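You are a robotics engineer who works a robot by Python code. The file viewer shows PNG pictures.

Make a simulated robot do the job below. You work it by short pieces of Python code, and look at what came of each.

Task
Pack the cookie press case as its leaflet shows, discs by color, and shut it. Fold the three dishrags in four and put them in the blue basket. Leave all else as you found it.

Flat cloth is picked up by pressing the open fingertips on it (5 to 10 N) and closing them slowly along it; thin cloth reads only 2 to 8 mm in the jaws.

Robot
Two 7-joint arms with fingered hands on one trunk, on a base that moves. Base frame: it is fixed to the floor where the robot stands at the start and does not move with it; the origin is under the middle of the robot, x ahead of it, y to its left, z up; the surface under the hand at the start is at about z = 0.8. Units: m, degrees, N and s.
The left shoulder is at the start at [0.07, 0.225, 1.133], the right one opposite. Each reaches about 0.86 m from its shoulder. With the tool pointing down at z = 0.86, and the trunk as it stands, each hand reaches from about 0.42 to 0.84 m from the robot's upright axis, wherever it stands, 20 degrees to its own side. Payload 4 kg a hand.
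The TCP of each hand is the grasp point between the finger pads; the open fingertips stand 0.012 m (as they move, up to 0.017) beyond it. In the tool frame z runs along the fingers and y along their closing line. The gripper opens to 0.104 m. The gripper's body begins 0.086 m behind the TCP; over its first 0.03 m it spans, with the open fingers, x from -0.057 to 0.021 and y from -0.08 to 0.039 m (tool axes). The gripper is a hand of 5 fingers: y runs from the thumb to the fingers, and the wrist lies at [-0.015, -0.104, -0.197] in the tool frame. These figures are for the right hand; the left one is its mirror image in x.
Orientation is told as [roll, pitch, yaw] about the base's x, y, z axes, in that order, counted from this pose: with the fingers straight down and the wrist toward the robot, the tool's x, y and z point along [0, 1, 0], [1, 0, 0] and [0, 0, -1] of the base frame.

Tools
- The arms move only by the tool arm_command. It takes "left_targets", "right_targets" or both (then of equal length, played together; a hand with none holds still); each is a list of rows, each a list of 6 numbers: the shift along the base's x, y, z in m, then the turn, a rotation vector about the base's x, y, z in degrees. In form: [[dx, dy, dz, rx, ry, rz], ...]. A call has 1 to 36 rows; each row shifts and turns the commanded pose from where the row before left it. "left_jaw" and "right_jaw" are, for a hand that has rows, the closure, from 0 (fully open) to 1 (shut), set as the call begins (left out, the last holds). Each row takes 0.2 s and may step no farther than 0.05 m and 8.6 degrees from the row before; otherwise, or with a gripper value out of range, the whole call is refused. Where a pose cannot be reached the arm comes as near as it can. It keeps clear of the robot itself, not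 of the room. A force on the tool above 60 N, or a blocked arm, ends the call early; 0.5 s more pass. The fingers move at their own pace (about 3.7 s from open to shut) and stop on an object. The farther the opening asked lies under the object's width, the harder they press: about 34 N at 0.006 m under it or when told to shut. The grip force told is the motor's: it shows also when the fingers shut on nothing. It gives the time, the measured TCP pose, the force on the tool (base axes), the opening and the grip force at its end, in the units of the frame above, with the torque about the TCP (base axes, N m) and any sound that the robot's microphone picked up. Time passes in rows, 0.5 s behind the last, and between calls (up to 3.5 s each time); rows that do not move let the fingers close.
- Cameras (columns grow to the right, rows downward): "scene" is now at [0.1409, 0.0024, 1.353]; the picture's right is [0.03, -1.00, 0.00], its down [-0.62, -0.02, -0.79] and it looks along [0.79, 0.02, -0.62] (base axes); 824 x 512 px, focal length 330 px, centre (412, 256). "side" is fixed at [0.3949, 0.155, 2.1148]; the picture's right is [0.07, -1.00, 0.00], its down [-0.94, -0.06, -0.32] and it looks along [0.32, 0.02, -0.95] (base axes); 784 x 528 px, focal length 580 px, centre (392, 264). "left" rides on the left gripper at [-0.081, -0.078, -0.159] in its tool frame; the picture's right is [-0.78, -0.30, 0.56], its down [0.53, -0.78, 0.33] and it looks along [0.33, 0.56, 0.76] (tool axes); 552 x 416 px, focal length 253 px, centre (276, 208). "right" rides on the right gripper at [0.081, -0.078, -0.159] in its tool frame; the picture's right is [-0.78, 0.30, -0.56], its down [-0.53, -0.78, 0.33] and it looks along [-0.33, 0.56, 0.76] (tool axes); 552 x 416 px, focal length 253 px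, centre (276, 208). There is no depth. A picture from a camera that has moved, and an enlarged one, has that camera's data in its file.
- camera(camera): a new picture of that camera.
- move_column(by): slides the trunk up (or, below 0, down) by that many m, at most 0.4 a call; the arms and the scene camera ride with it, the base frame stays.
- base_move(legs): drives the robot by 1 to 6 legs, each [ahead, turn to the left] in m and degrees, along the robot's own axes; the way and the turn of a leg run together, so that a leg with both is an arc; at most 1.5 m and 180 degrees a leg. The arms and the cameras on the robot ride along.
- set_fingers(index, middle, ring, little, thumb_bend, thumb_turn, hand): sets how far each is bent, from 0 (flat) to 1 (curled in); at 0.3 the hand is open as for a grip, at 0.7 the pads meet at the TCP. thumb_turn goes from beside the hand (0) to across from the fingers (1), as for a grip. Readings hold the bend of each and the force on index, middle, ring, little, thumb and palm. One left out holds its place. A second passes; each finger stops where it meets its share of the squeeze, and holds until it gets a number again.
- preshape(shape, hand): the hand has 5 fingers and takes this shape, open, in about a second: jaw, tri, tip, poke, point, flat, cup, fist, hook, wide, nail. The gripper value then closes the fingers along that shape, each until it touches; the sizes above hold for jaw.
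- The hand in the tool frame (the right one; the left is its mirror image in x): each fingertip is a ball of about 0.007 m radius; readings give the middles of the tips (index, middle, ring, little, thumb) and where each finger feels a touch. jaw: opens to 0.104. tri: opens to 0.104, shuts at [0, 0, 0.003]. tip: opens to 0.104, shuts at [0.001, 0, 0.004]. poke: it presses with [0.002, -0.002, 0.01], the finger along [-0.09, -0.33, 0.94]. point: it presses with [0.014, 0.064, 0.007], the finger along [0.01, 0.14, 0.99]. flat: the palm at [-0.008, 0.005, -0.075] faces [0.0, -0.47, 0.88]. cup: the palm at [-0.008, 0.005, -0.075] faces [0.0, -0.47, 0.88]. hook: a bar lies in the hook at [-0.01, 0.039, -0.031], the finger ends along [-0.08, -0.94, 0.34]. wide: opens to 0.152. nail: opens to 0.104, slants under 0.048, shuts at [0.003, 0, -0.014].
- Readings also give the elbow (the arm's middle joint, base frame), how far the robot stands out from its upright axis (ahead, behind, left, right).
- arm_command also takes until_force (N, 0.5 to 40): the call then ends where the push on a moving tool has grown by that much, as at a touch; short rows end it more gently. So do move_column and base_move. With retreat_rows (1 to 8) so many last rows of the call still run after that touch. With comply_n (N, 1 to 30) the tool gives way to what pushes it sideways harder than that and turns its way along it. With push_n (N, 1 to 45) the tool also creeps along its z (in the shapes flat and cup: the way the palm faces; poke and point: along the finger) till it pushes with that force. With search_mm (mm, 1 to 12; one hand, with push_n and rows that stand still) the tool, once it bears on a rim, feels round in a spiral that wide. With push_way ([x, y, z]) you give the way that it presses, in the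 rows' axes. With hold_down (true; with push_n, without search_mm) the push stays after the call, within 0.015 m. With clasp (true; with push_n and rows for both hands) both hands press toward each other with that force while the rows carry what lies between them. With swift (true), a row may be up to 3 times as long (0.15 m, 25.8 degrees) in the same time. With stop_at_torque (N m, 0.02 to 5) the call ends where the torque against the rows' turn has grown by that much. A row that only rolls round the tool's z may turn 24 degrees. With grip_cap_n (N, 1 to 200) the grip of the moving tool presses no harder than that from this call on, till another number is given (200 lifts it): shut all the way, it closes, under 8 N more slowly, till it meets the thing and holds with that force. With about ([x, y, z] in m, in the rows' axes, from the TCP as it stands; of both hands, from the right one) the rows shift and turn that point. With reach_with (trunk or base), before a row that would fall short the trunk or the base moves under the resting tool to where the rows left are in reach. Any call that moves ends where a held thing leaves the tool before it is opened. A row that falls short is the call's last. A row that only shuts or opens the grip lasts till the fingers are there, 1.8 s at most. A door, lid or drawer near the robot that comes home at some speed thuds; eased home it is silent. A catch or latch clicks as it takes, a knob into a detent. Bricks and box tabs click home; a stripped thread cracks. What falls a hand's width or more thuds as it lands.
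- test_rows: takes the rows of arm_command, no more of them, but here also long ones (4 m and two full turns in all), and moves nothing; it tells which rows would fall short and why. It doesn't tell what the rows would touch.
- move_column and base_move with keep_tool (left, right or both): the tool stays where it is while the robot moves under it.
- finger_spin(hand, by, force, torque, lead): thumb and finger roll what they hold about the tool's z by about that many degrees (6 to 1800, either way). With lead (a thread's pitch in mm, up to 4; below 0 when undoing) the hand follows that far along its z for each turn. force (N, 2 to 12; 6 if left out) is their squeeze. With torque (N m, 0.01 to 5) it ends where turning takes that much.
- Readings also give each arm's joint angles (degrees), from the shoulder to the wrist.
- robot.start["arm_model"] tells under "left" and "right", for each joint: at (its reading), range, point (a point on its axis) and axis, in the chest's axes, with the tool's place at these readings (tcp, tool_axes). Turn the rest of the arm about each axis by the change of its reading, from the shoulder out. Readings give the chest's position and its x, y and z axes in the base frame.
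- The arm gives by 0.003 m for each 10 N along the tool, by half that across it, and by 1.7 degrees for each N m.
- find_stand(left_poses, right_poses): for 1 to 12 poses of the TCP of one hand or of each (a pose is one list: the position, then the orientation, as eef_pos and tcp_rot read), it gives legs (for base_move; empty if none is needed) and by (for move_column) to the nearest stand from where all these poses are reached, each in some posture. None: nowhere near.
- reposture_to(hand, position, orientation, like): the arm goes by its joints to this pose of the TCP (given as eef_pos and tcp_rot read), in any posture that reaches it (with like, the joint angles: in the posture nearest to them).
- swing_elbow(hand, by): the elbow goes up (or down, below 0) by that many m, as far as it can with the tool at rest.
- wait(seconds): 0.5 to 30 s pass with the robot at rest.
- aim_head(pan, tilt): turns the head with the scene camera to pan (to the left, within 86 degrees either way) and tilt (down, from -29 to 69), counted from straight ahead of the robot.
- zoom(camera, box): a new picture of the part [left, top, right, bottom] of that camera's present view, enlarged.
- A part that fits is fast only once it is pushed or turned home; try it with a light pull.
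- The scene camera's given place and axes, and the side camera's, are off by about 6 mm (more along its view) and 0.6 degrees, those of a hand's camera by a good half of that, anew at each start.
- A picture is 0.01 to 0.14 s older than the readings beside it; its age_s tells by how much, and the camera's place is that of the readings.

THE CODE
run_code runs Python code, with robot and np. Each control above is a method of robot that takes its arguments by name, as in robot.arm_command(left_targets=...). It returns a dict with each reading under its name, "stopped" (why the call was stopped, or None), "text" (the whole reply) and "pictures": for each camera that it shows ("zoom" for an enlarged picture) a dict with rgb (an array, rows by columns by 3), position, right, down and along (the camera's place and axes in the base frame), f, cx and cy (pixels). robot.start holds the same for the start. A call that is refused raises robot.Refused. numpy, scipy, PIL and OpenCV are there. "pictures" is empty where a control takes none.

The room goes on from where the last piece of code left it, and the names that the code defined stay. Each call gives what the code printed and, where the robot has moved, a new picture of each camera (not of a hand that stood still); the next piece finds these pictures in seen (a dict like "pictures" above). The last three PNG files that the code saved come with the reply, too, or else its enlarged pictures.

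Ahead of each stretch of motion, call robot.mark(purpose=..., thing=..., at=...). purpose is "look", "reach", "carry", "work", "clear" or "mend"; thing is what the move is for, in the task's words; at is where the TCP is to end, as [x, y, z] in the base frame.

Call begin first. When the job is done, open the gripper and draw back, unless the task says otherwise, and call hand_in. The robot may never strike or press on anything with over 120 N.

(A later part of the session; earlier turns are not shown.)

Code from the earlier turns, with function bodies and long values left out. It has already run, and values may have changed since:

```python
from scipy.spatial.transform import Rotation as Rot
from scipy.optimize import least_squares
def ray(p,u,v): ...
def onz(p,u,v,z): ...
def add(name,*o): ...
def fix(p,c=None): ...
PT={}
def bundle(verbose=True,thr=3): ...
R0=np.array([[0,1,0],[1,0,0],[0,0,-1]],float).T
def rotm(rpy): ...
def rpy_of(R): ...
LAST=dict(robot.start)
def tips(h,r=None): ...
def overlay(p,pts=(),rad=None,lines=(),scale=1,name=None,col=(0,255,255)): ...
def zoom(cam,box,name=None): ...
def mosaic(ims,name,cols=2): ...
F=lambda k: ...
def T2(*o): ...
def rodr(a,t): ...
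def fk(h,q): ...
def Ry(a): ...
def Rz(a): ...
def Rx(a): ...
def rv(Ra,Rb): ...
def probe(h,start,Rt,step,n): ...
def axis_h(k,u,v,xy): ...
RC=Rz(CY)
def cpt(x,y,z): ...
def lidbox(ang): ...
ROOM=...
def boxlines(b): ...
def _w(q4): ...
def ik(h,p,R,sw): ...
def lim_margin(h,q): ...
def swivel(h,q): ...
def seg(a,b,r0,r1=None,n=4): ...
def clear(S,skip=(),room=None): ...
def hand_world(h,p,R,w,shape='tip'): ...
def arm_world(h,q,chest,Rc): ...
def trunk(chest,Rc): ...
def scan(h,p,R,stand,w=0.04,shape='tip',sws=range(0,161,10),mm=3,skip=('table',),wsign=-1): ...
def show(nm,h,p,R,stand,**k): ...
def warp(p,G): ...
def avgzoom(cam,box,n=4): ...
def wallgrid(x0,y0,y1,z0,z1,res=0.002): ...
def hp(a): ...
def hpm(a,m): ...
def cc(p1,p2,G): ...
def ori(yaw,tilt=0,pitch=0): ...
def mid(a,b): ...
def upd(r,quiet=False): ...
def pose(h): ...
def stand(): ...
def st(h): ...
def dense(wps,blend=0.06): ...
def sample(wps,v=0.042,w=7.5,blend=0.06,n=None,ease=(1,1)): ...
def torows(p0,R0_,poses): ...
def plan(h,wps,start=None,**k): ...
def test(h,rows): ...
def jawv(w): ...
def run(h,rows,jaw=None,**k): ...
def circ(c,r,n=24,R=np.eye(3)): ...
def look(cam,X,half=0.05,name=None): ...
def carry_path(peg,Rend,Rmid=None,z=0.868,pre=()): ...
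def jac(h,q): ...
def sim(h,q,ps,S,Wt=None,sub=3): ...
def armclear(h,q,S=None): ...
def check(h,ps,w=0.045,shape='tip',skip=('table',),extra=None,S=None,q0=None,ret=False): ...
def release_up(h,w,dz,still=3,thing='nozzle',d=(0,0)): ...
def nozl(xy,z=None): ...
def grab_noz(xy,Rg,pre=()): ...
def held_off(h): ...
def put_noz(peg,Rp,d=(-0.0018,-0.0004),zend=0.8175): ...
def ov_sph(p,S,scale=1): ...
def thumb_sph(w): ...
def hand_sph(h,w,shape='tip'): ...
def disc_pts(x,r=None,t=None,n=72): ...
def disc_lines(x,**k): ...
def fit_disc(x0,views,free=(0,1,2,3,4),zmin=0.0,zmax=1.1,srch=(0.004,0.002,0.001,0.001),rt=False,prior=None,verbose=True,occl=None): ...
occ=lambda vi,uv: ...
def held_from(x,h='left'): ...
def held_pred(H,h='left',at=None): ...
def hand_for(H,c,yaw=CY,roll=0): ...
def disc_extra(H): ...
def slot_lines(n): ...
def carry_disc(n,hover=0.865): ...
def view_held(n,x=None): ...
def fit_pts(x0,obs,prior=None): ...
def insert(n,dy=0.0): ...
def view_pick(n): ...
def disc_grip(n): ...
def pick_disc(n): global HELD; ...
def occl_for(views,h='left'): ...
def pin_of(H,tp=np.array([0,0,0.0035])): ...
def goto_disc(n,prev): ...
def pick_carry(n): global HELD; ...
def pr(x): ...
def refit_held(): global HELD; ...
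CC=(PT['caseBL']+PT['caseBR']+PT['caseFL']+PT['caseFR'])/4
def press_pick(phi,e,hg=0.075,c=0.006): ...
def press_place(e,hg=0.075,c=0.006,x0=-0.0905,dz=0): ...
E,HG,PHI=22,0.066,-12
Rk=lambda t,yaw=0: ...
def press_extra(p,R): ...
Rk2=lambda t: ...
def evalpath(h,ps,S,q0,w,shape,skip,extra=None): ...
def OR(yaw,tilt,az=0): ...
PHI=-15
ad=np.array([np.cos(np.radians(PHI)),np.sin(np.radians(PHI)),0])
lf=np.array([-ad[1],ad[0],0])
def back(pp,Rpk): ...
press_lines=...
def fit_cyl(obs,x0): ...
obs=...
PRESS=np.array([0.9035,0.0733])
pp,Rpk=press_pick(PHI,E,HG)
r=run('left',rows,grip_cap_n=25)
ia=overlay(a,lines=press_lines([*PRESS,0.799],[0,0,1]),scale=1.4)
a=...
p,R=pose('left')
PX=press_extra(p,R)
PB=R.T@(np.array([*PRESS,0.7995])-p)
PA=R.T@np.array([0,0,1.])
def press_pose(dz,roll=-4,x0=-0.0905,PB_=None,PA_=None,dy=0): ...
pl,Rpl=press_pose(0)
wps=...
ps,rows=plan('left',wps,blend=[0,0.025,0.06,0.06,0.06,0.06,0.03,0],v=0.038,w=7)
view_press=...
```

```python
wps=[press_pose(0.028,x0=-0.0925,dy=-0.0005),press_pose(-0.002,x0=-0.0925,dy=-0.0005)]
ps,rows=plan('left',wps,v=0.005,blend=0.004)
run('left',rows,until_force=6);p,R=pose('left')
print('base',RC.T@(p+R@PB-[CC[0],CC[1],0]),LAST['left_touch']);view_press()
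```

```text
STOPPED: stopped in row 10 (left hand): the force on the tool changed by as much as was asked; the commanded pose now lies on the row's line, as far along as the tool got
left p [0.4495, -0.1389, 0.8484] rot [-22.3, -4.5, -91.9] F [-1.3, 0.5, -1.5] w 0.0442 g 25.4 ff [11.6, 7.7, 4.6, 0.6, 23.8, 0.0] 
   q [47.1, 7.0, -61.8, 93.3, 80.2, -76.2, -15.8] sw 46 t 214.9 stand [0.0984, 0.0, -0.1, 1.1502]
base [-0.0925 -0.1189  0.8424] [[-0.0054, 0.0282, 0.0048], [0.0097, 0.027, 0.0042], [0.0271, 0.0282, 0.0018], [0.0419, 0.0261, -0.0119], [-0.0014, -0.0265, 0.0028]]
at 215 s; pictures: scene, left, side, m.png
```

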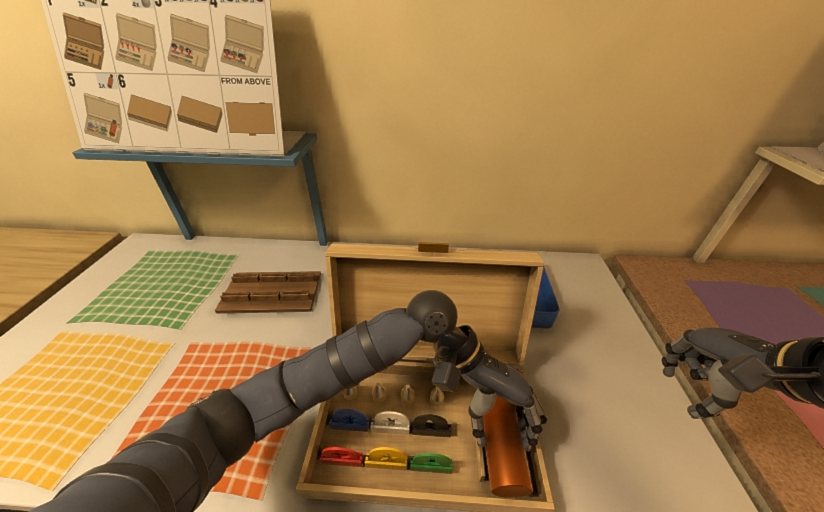

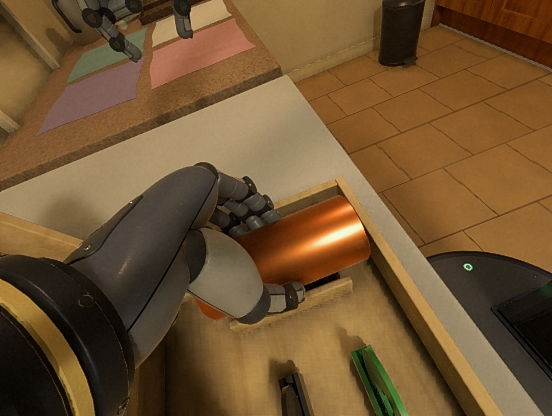

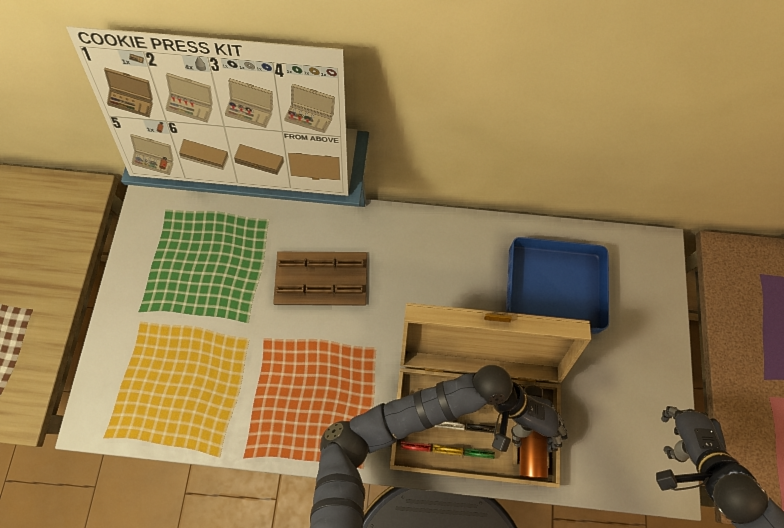

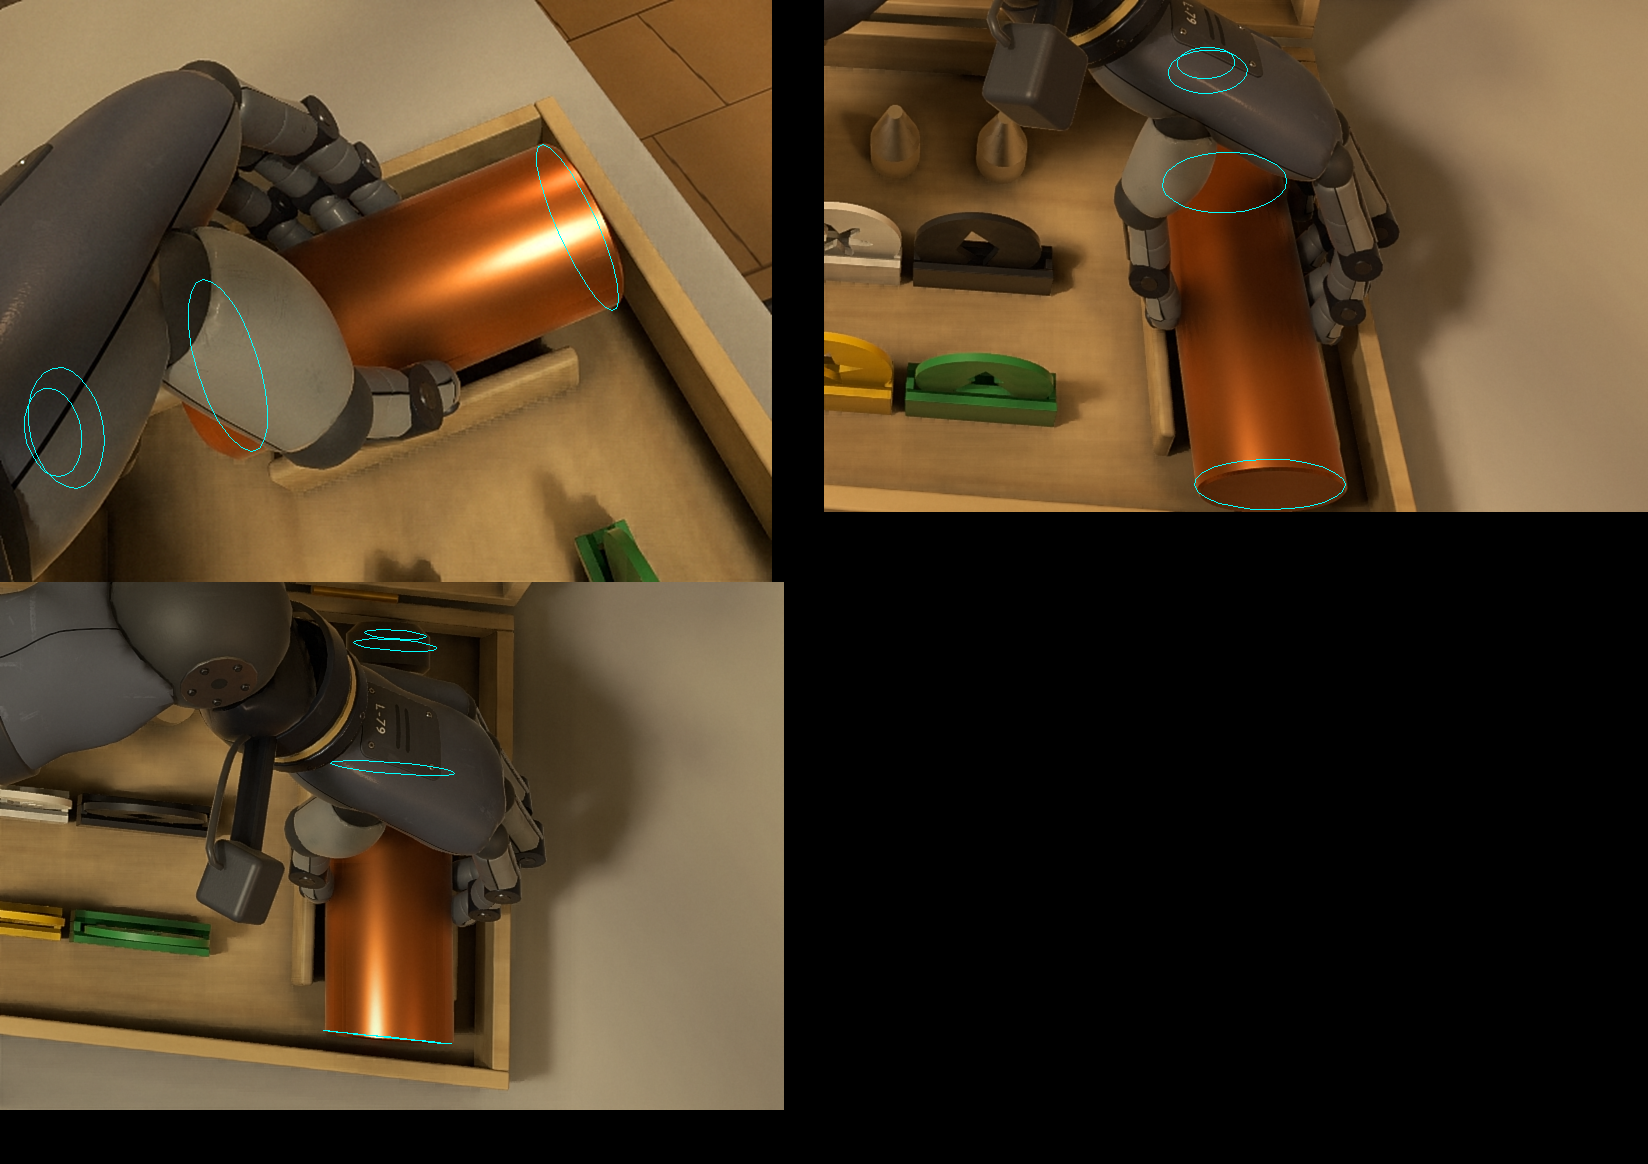

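```python
a=look('side',cpt(0.09,-0.118,0.84),0.04);b=look('side',cpt(-0.08,-0.13,0.84),0.04);c=look('right',cpt(-0.01,-0.16,0.85),0.06);d=look('scene',cpt(-0.02,-0.16,0.845),0.04)
mosaic([overlay(v) for v in (a,b,c,d)],'m.png')
```

```text
at 215 s; pictures: m.png
```

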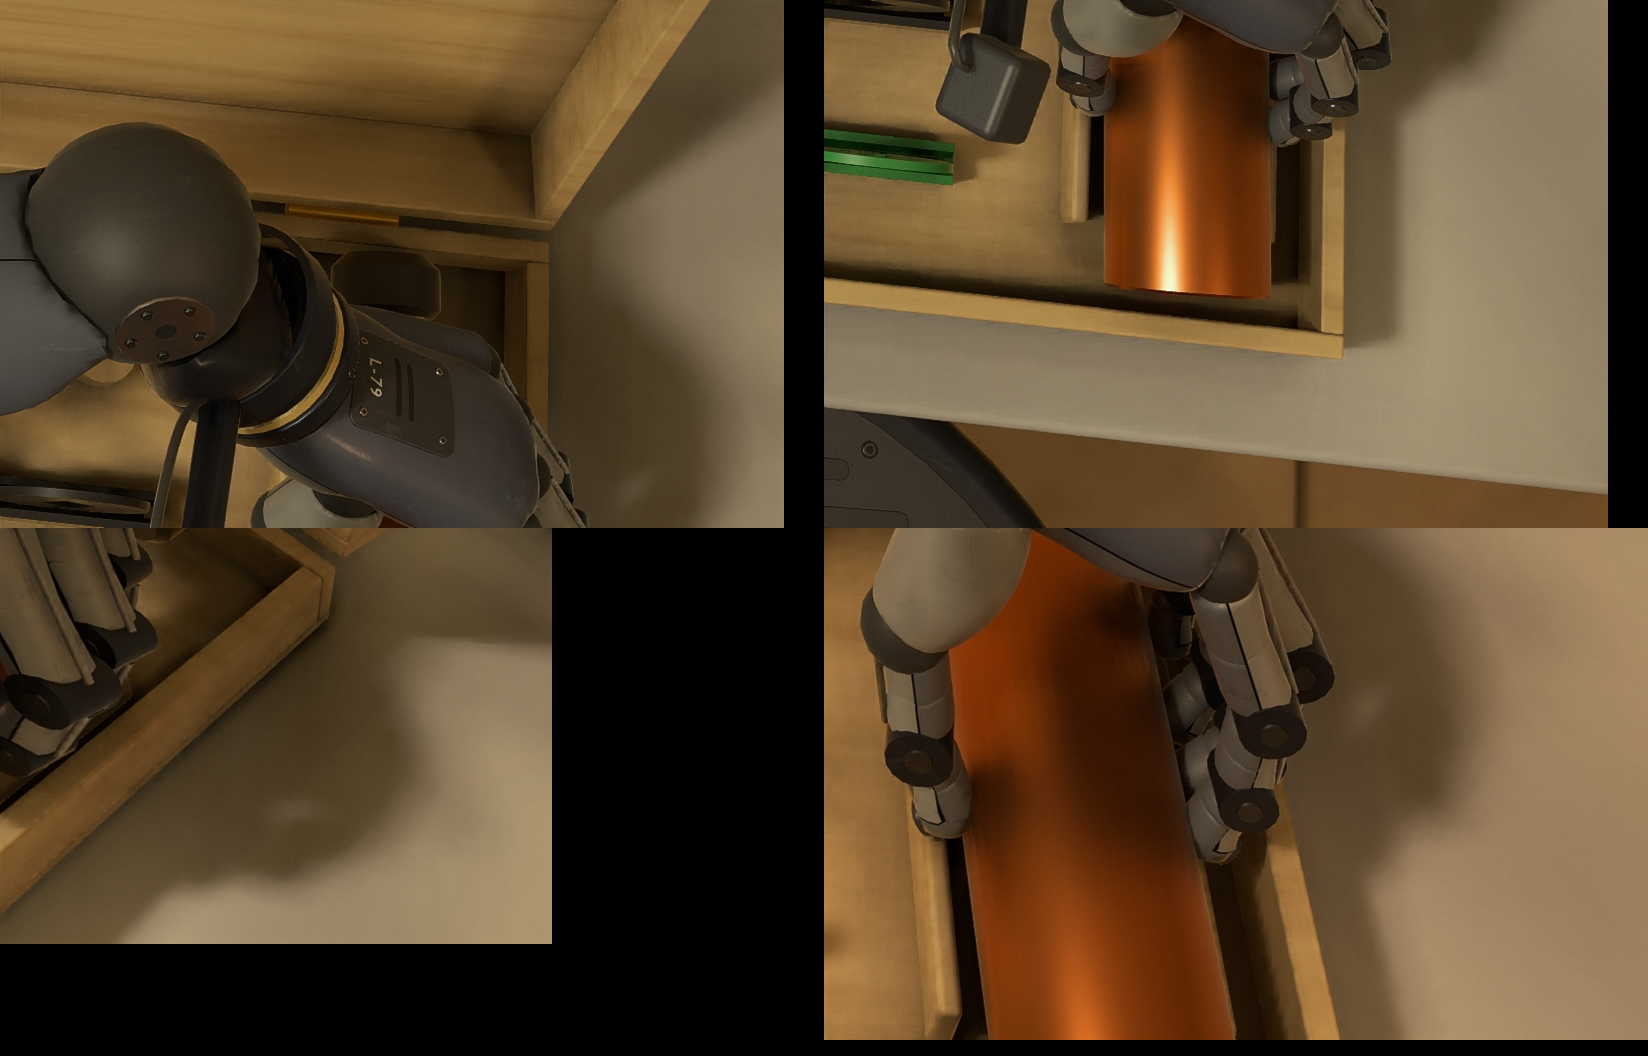

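```python
wps=[press_pose(0.0085,x0=-0.097,dy=-0.0003),press_pose(-0.002,x0=-0.097,dy=-0.0003)]
ps,rows=plan('left',wps,v=0.004,blend=0.002)
run('left',rows,until_force=6);p,R=pose('left')
print('base',RC.T@(p+R@PB-[CC[0],CC[1],0]),LAST['left_touch'])
a=look('side',cpt(0.0,-0.118,0.84),0.11);d=look('scene',cpt(-0.02,-0.14,0.845),0.07)
mosaic([overlay(v) for v in (a,d)],'m.png')
```

```text
STOPPED: stopped in row 4 (left hand): the force on the tool changed by as much as was asked; the commanded pose now lies on the row's line, as far along as the tool got
left p [0.4453, -0.1378, 0.8486] rot [-22.1, -4.0, -91.7] F [-0.4, -0.3, -2.1] w 0.0442 g 25.4 ff [11.2, 8.4, 4.4, 1.2, 24.7, 0.1] 
   q [47.0, 7.2, -62.2, 94.6, 79.5, -76.3, -14.5] sw 46 t 216.8 stand [0.0986, -0.0002, -0.1, 1.1502]
base [-0.0968 -0.1182  0.8423] [[-0.0052, 0.0274, 0.0052], [0.0114, 0.0276, 0.0045], [0.0274, 0.0282, 0.0003], [0.042, 0.0261, -0.0125], [0.0014, -0.0271, 0.003]]
at 217 s; pictures: scene, left, side, m.png
```

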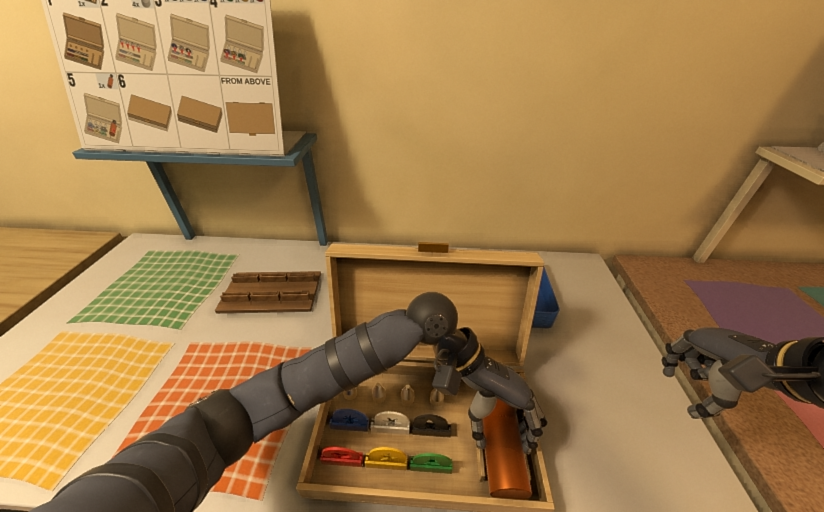

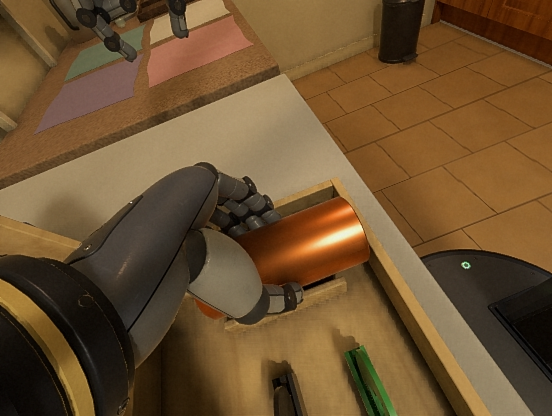

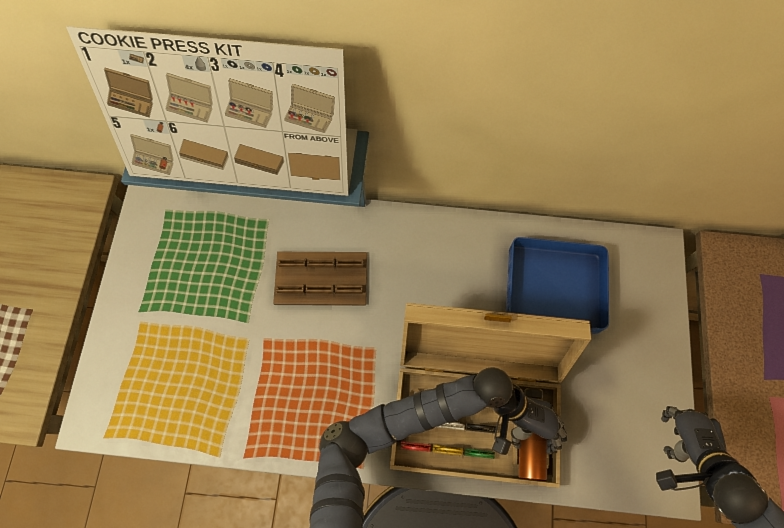

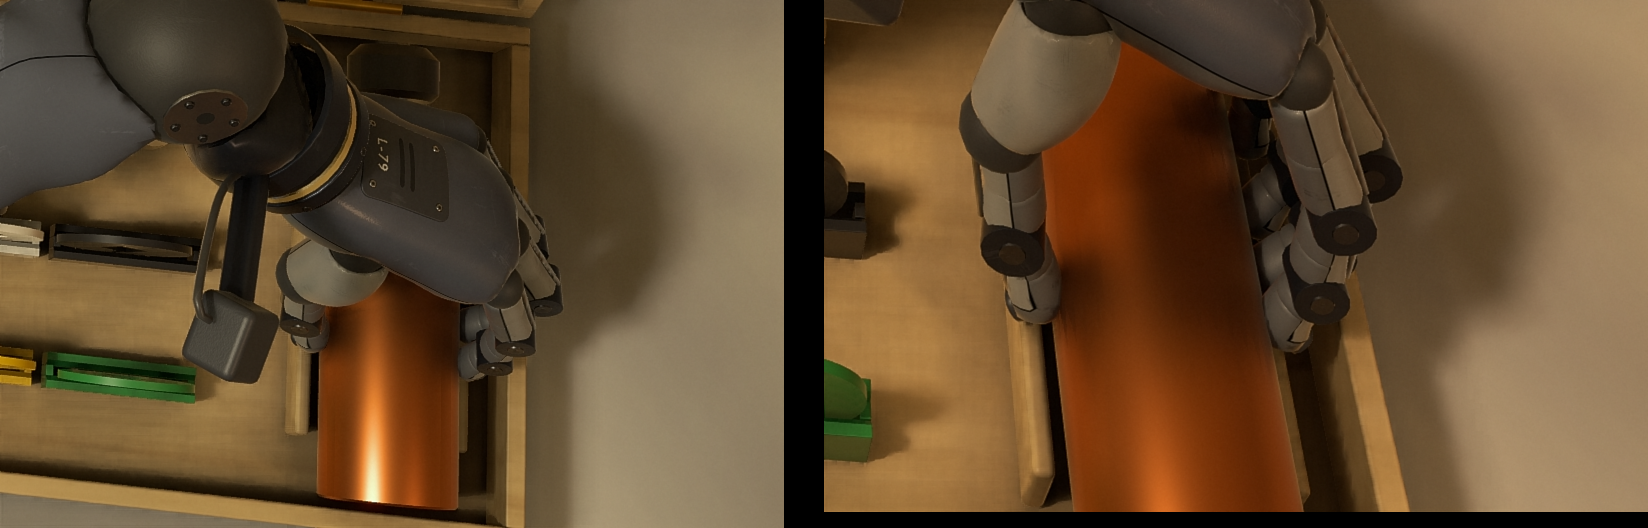

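```python
p,R=pose('left')
robot.mark(purpose="clear",thing="cookie press",at=(p+[-0.01,0.01,0.07]).tolist())
ps,rows=plan('left',[(p+[0,0,0.03],R),(p+[-0.01,0.01,0.075],R)],v=0.02,ease=(1,1),blend=0.02)
run('left',[[0]*6]*5+rows,jaw=jawv(0.064))
a=look('side',cpt(0.0,-0.118,0.84),0.12,name='pd3');d=look('scene',cpt(-0.0,-0.1,0.835),0.11,name='ps3');c=look('left',cpt(0,-0.118,0.835),0.1,name='pl3')
L=press_lines(cpt(-0.0945,-0.118,0.8335),RC[:,0])
mosaic([overlay(v,lines=L,scale=s) for v,s in ((a,1),(d,1),(c,1.4))],'m.png')
```

```text
left p [0.4348, -0.1276, 0.9235] rot [-22.2, -3.4, -92.2] F [-0.7, 0.3, -1.9] w 0.0656 g 0.0 ff [0.0, 0.0, 0.1, 0.1, 0.1, 0.0] 
   q [52.9, 7.1, -58.4, 101.5, 83.5, -82.3, -5.3] sw 46 t 220.9 stand [0.0984, -0.0002, -0.1, 1.1502]
at 221 s; pictures: scene, left, side, m.png
```

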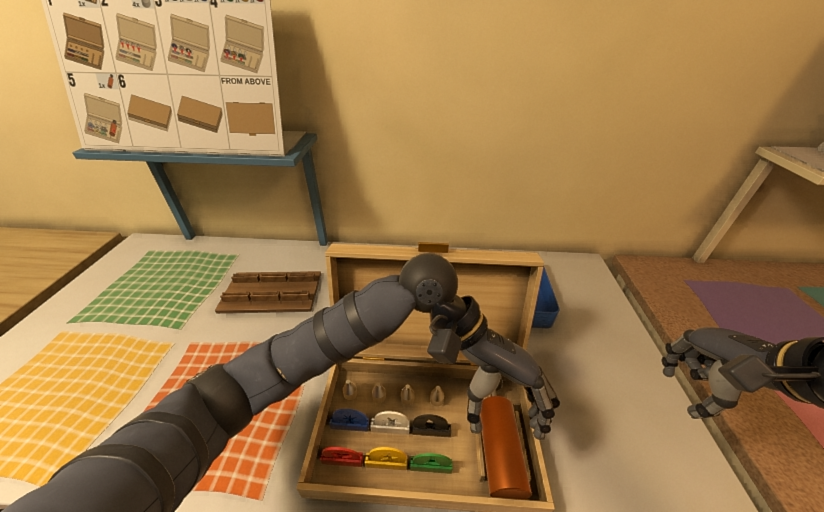

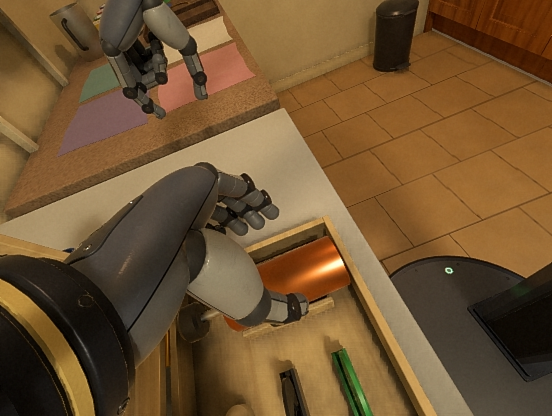

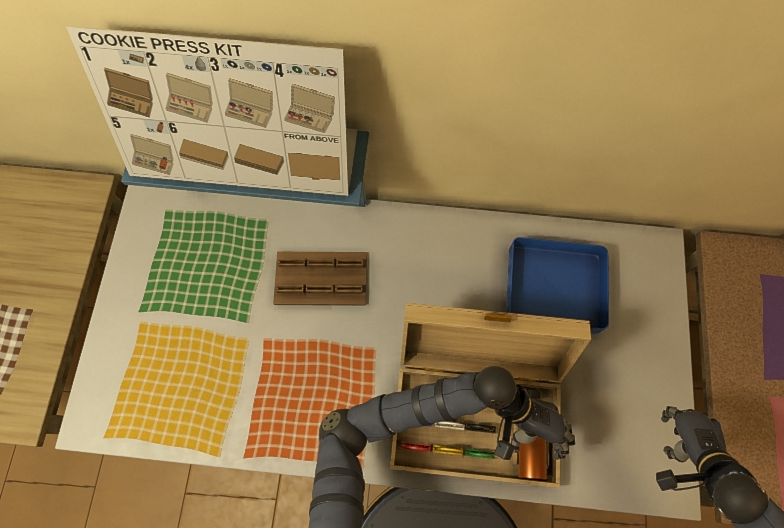

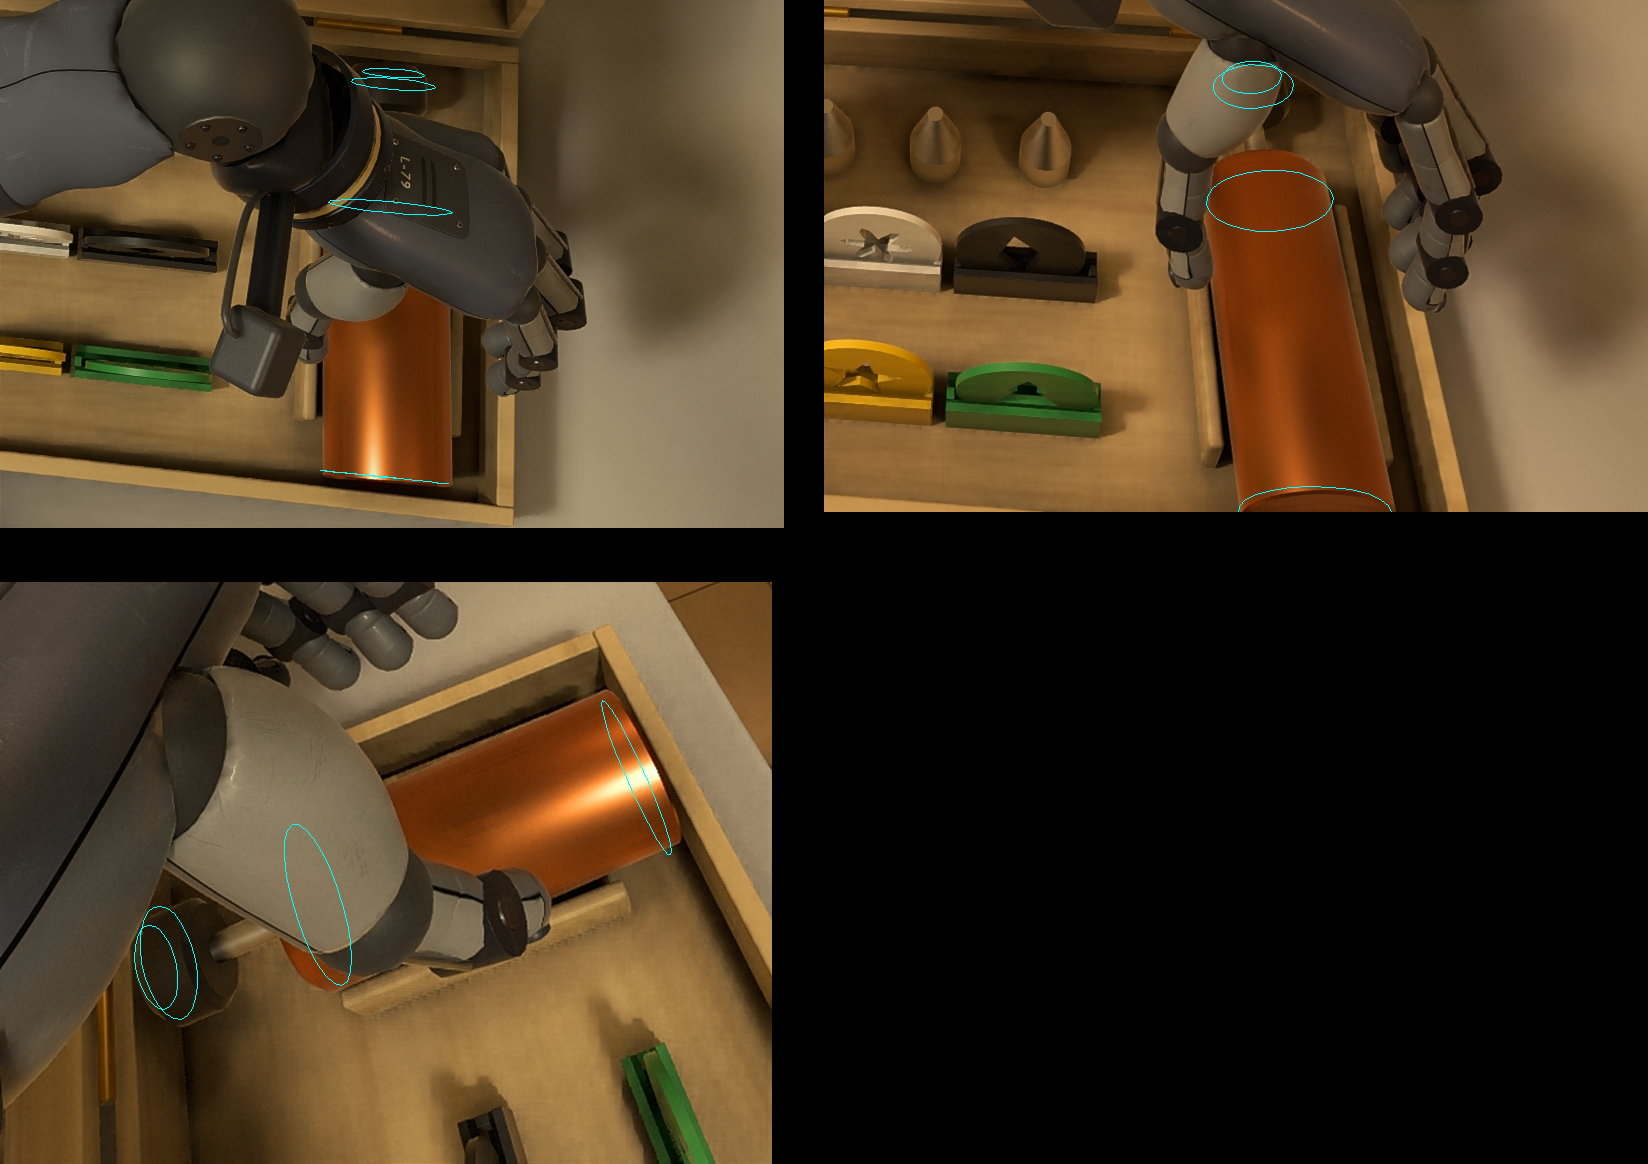

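```python
ROOM.pop('press')
a=look('scene',[0.665,-0.027,1.045],0.03,name='tb_s');b=look('side',[0.665,-0.027,1.045],0.03,name='tb_d');c=look('side',[0.59,0.09,0.838],0.03,name='hg_d');d=look('scene',[0.59,0.09,0.838],0.03,name='hg_s')
mosaic([overlay(v) for v in (a,b,d,c)],'m.png')
```

```text
at 221 s; pictures: m.png
```

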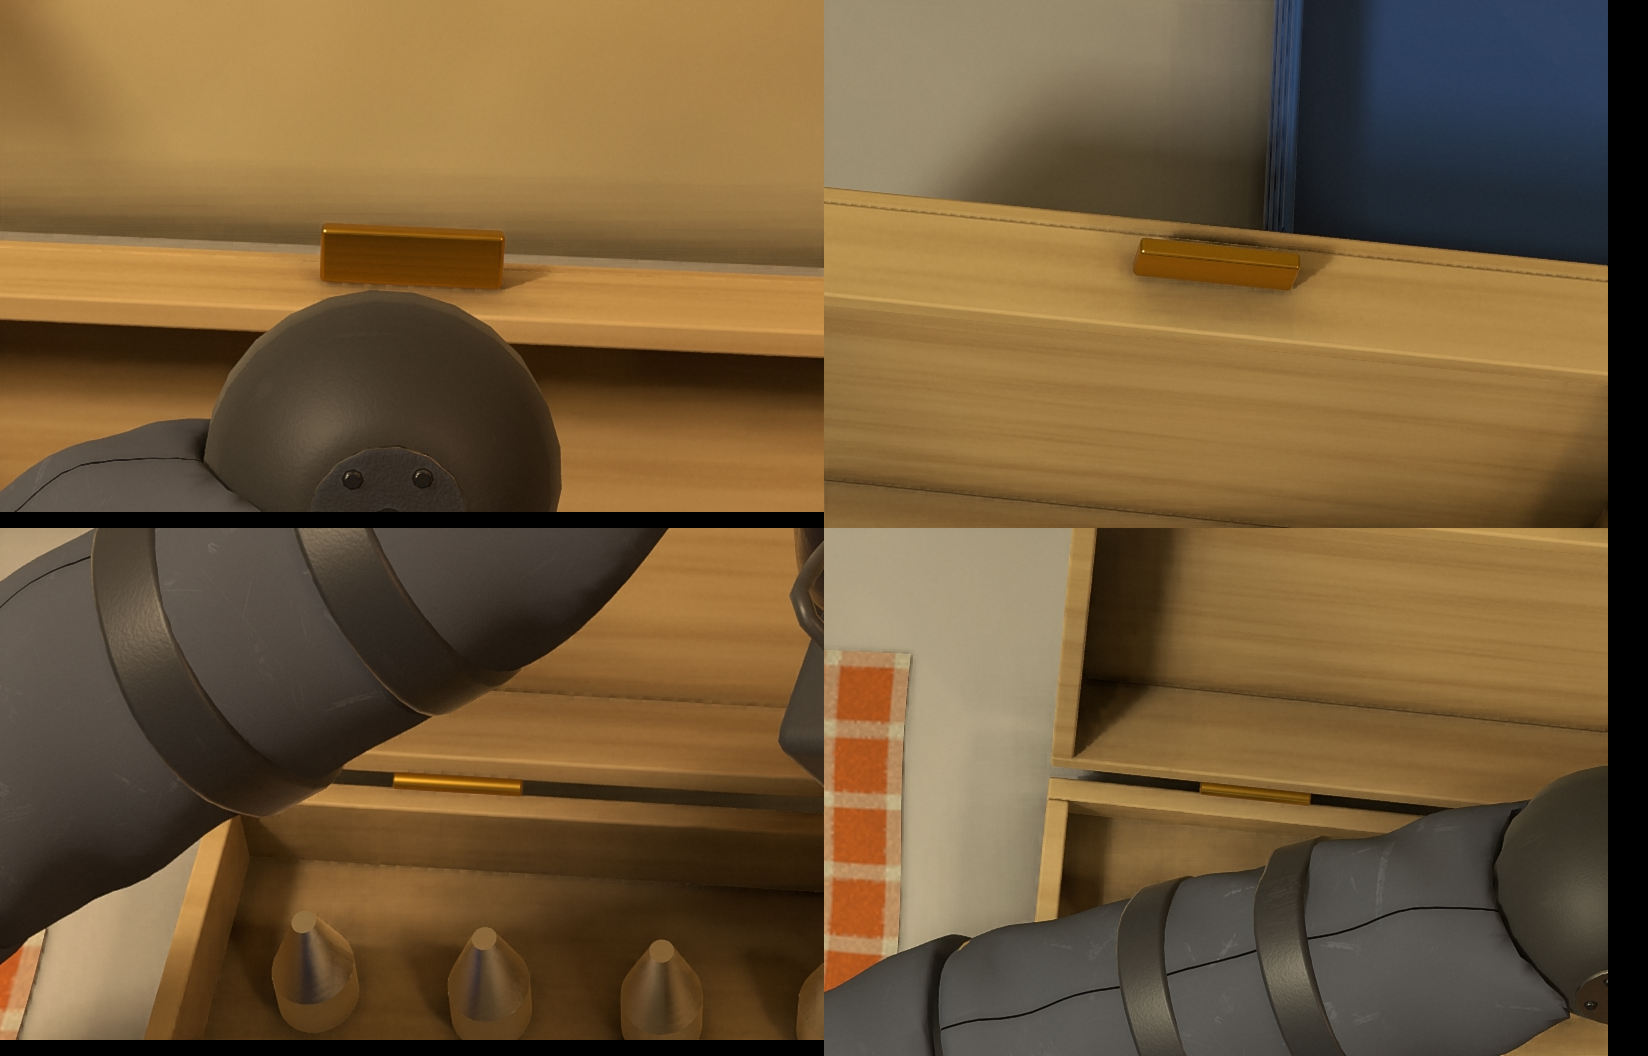

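```python
loc=lambda X: RC.T@(np.array(X)-[CC[0],CC[1],0])
h1=T2(('hg_s',394,779-528),('hg_d',1201-824,787-528));h2=T2(('hg_s',523,787-528),('hg_d',1310-824,800-528));print('hinge',loc(h1[0]),loc(h2[0]),h1[1])
HL=(loc(h1[0])+loc(h2[0]))/2;HINGE=cpt(HL[0],0,HL[2])
tb={'topL':T2(('tb_s',322,231),('tb_d',1138-824,252)),'topR':T2(('tb_s',505,237),('tb_d',1300-824,267)),'botL':T2(('tb_s',321,281),('tb_d',1133-824,274)),'botR':T2(('tb_s',502,290),('tb_d',1294-824,290)),'farL':T2(('tb_s',324,224),('tb_d',1141-824,238))}
dl=loc((PT['lidTL']+PT['lidTR'])/2)-loc(HINGE);db=loc((PT['lidTLb']+PT['lidTRb'])/2)-loc((PT['lidTL']+PT['lidTR'])/2)
A0=90+np.degrees(np.arctan2(-db[2],db[0]));print('angle from face',A0,'from edge',np.degrees(np.arctan2(dl[2],-dl[0])),np.linalg.norm(dl))
A0=105.0
def lidloc(X,a=A0): return (RC@Ry(a)).T@(np.array(X)-HINGE)
for k,(X,e) in tb.items(): print(k,X,lidloc(X),e)
for k in ('lidTL','lidTR','lidTLb'): print(k,lidloc(PT[k]))
print('front of base',loc(PT['caseFL'])-loc(HINGE))
```

```text
hinge [0.1065 0.1207 0.8385] [0.1059 0.0805 0.839 ] [0.0001 0.0001]
angle from face 104.6211496730273 from edge 105.48753004020125 0.2109847218514795
topL [ 0.6655 -0.0017  1.0524] [-0.2265  0.0258  0.0196] [0.0004 0.0004]
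topR [ 0.6639 -0.0518  1.0532] [-0.2272 -0.0243  0.0195] [0. 0.]
botL [ 0.6618 -0.0021  1.0381] [-0.2117  0.0253  0.0199] [0.0001 0.0001]
botR [ 0.6601 -0.0524  1.0379] [-0.2115 -0.0251  0.0199] [0.0004 0.0004]
farL [ 0.6702 -0.0025  1.0514] [-0.2267  0.0252  0.0246] [0.0001 0.0001]
lidTL [-0.211   0.1754  0.0022]
lidTR [-0.2109 -0.1746  0.0014]
lidTLb [-0.2113  0.1755  0.0402]
front of base [-0.2113  0.1757 -0.0032]
at 221 s; pictures: none, as the robot has not moved
```

```python
ROOM['pressL']=(cpt(0,-0.118,0.834),RC,np.array([0.093,0.028,0.028]));ROOM['lid']=lidbox(105.3)
def lid_pose(a,h,rel=None,r=0.2215):
    rel=np.interp(a,[0,105],[12,-6]) if rel is None else rel
    R=RC@Ry(a-90+rel)@R0
    c=HINGE+RC@Ry(a)@np.array([-r,0,0.0222])
    xo=0.005*(1 if h=='left' else -1)
    return c-R@np.array([xo,0,0.0035]),R
def arc(h,a0=105,a1=0,n=22): return [lid_pose(a,h) for a in np.linspace(a0,a1,n+1)[1:]]
for h in ('left','right'):
    g,Rg=lid_pose(105,h);hov=g-0.03*Rg[:,2]
    wps=[([0.46,-0.1,1.0],OR(-65,-10)),([0.56,-0.05,1.11],OR(-25,-5)),(hov+[-0.015,0,0.02],Rg),(hov,Rg)] if h=='left' else [([0.53,-0.3,1.05],OR(0,0)),([0.6,-0.12,1.12],OR(0,-5)),(hov+[-0.015,0,0.02],Rg),(hov,Rg)]
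    ps,rows=plan(h,wps,blend=[0,0.06,0.06,0.02,0]);q=check(h,ps,w=0.05,shape='jaw')
    A=[(g,Rg)]+arc(h);check(h,A,w=0.005,shape='jaw',q0=q,skip=('lid',))
    print([np.round(x).tolist() for x in sim(h,q,A,stand())[::4]])
    rr=rows+torows(hov,Rg,A)
    rr2=torows(*pose(h),ps[1::2]+[ps[-1]]+A[::2]);test(h,rr2)
```

```text
left 16 rows; hand (0.0296, 'lid', 28, 15) arm (0.0925, 'lid', 17, 0) self (0.127, 5) lim (4, 'j6', 13) err 0.0000 end sw 63 [86.0, 5.0, -59.0, 81.0, 53.0, -108.0, 59.0]
left 23 rows; hand (0.0112, 'cF', 28, 22) arm (0.0564, 'cF', 11, 22) self (-0.0888, 16) lim (-52, 'j6', 22) err 0.0000 end sw 97 [57.0, -29.0, -160.0, 106.0, -18.0, -167.0, 128.0]
[[83.0, 6.0, -60.0, 84.0, 51.0, -106.0, 61.0], [82.0, 10.0, -63.0, 112.0, 43.0, -114.0, 76.0], [81.0, 8.0, -74.0, 132.0, 29.0, -126.0, 91.0], [81.0, -3.0, -97.0, 142.0, 10.0, -142.0, 105.0], [76.0, -19.0, -126.0, 137.0, -7.0, -159.0, 118.0], [64.0, -28.0, -150.0, 119.0, -16.0, -167.0, 125.0]]
test: left hand would fall short: row 16, 17, 18, 19, 20, 21 (row 16: the arm would meet the robot's body; short by 0.027 m and 6.0 degrees; another posture of the arm reaches the last pose; with reach_with the robot looks for a place from which the rows are in reach)
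right 14 rows; hand (0.0296, 'lid', 28, 13) arm (0.1353, 'lid', 10, 13) self (0.1989, 1) lim (1, 'j6', 9) err 0.0000 end sw 67 [88.0, 14.0, -62.0, 87.0, 58.0, -107.0, 63.0]
right 23 rows; hand (0.0112, 'cF', 28, 22) arm (0.0467, 'pressL', 10, 22) self (-0.0888, 16) lim (-57, 'j6', 21) err 0.0000 end sw 95 [56.0, -27.0, -161.0, 109.0, -12.0, -172.0, 135.0]
[[85.0, 15.0, -63.0, 90.0, 57.0, -105.0, 64.0], [84.0, 19.0, -66.0, 117.0, 48.0, -113.0, 80.0], [85.0, 15.0, -75.0, 137.0, 35.0, -126.0, 96.0], [84.0, 1.0, -99.0, 147.0, 15.0, -146.0, 112.0], [76.0, -17.0, -129.0, 140.0, -1.0, -164.0, 126.0], [63.0, -26.0, -152.0, 121.0, -9.0, -171.0, 133.0]]
test: right hand would fall short: row 11, 12, 13, 14, 15, 16, 17, 18, 19, 20 (row 11: the arm would meet the other arm; short by 0.026 m and 5.0 degrees; another posture of the arm reaches the last pose; with reach_with the robot looks for a place from which the rows are in reach)
at 221 s; pictures: scene, side
```

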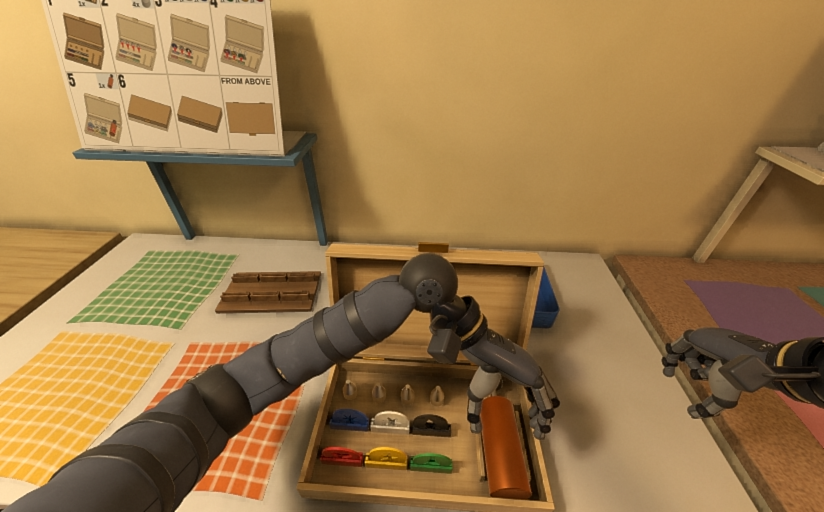

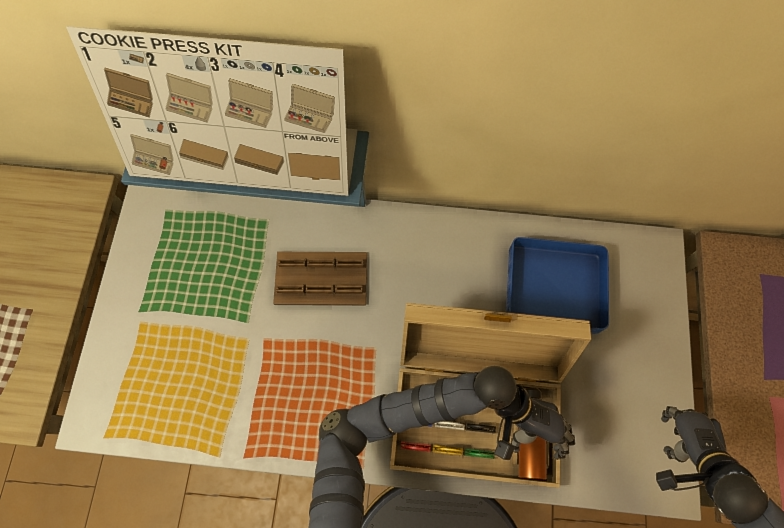

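```python
def lid_pose(a,h,rel=None,r=0.2215,roll=0):
    rel=np.interp(a,[0,105],[17,-12]) if rel is None else rel
    sg=1 if h=='left' else -1
    R=RC@Ry(a-90-rel*(-1)*(-1) if False else a-90+rel)@Rx(-roll*sg)@R0
    c=HINGE+RC@Ry(a)@np.array([-r,0,0.0222])
    return c-R@np.array([0.005*sg,0,0.0035]),R
for bx in (0.0,-0.04,-0.07):
  for roll in (0,12):
    off=np.array([stand()[0]-bx,0,0]);S=[bx,0,0,stand()[3]]
    g,Rg=lid_pose(105,'left',roll=roll);hov=g-0.03*Rg[:,2];p,R=pose('left')
    wps=[([0.40,-0.1,1.0],OR(-60,-10)),([0.55,-0.05,1.11],OR(-22,-3)),(hov+[-0.015,0,0.02],Rg),(hov,Rg)]
    ps=sample([(p-off,R)]+wps,blend=[0,0.06,0.06,0.02,0]);print(bx,roll);q=check('left',ps,w=0.05,shape='jaw',S=S)
    A=[(g,Rg)]+[lid_pose(a,'left',roll=roll) for a in np.linspace(105,0,19)[1:]];check('left',A,w=0.005,shape='jaw',q0=q,skip=('lid',),S=S)
    test('left',torows(p-off,R,ps[1:-1:2]+A))
```

```text
0.0 0
left 16 rows; hand (0.0272, 'lid', 28, 15) arm (0.1085, 'cF', 9, 0) self (0.1606, 4) lim (14, 'j6', 11) err 0.0000 end sw 62 [89.0, 0.0, -60.0, 60.0, 46.0, -93.0, 47.0]
left 19 rows; hand (0.0119, 'cF', 28, 18) arm (0.0797, 'cF', 10, 18) self (-0.0112, 15) lim (-27, 'j6', 18) err 0.0000 end sw 89 [60.0, -5.0, -141.0, 109.0, -49.0, -142.0, 108.0]
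test: left hand would fall short: row 21, 22, 23, 24, 25, 26 (row 21: the arm would meet the robot's body; short by 0.023 m and 4.0 degrees; another posture of the arm reaches the last pose; with reach_with the robot looks for a place from which the rows are in reach)
0.0 12
left 16 rows; hand (0.0276, 'lid', 28, 15) arm (0.1086, 'cF', 9, 0) self (0.1604, 4) lim (14, 'j6', 10) err 0.0000 end sw 56 [84.0, 6.0, -53.0, 67.0, 48.0, -90.0, 51.0]
left 19 rows; hand (0.0128, 'cF', 28, 18) arm (0.0789, 'table', 10, 18) self (-0.0035, 15) lim (-1, 'j6', 18) err 0.0000 end sw 71 [49.0, 14.0, -129.0, 113.0, -74.0, -116.0, 104.0]
test: left hand would fall short: row 22, 23, 24, 25, 26 (row 22: the arm would meet the robot's body; short by 0.012 m and 2.0 degrees; another posture of the arm reaches the last pose; with reach_with the robot looks for a place from which the rows are in reach)
-0.04 0
left 16 rows; hand (0.0272, 'lid', 28, 15) arm (0.1193, 'table', 7, 0) self (0.1738, 0) lim (18, 'j2', 15) err 0.0000 end sw 62 [92.0, -5.0, -60.0, 44.0, 46.0, -86.0, 40.0]
left 19 rows; hand (0.0119, 'cF', 28, 18) arm (0.1, 'cF', 10, 18) self (0.0266, 15) lim (-14, 'j6', 18) err 0.0000 end sw 85 [57.0, 3.0, -132.0, 106.0, -55.0, -129.0, 105.0]
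test: every row is in reach
-0.04 12
left 16 rows; hand (0.0276, 'lid', 28, 15) arm (0.1194, 'table', 7, 0) self (0.1738, 0) lim (18, 'j6', 10) err 0.0000 end sw 55 [87.0, 1.0, -53.0, 53.0, 49.0, -84.0, 44.0]
left 19 rows; hand (0.0128, 'cF', 28, 18) arm (0.1066, 'table', 9, 18) self (0.0342, 15) lim (8, 'j4', 12) err 0.0000 end sw 68 [45.0, 20.0, -117.0, 110.0, -76.0, -103.0, 106.0]
test: every row is in reach
-0.07 0
left 16 rows; hand (0.0272, 'lid', 28, 15) arm (0.1301, 'table', 7, 0) self (0.1759, 0) lim (10, 'j2', 15) err 0.0000 end sw 62 [97.0, -13.0, -59.0, 22.0, 47.0, -78.0, 30.0]
left 19 rows; hand (0.0119, 'cF', 28, 18) arm (0.1153, 'table', 11, 18) self (0.0561, 15) lim (-6, 'j6', 18) err 0.0000 end sw 83 [56.0, 8.0, -126.0, 104.0, -58.0, -121.0, 105.0]
test: every row is in reach
-0.07 12
left 16 rows; hand (0.0276, 'lid', 28, 15) arm (0.1302, 'table', 7, 0) self (0.1759, 0) lim (19, 'j2', 15) err 0.0000 end sw 55 [91.0, -4.0, -53.0, 37.0, 50.0, -78.0, 37.0]
left 19 rows; hand (0.0128, 'cF', 28, 18) arm (0.1317, 'table', 10, 18) self (0.0635, 15) lim (12, 'j4', 12) err 0.0000 end sw 67 [43.0, 22.0, -111.0, 108.0, -76.0, -96.0, 108.0]
test: every row is in reach
at 221 s; pictures: scene, side
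```

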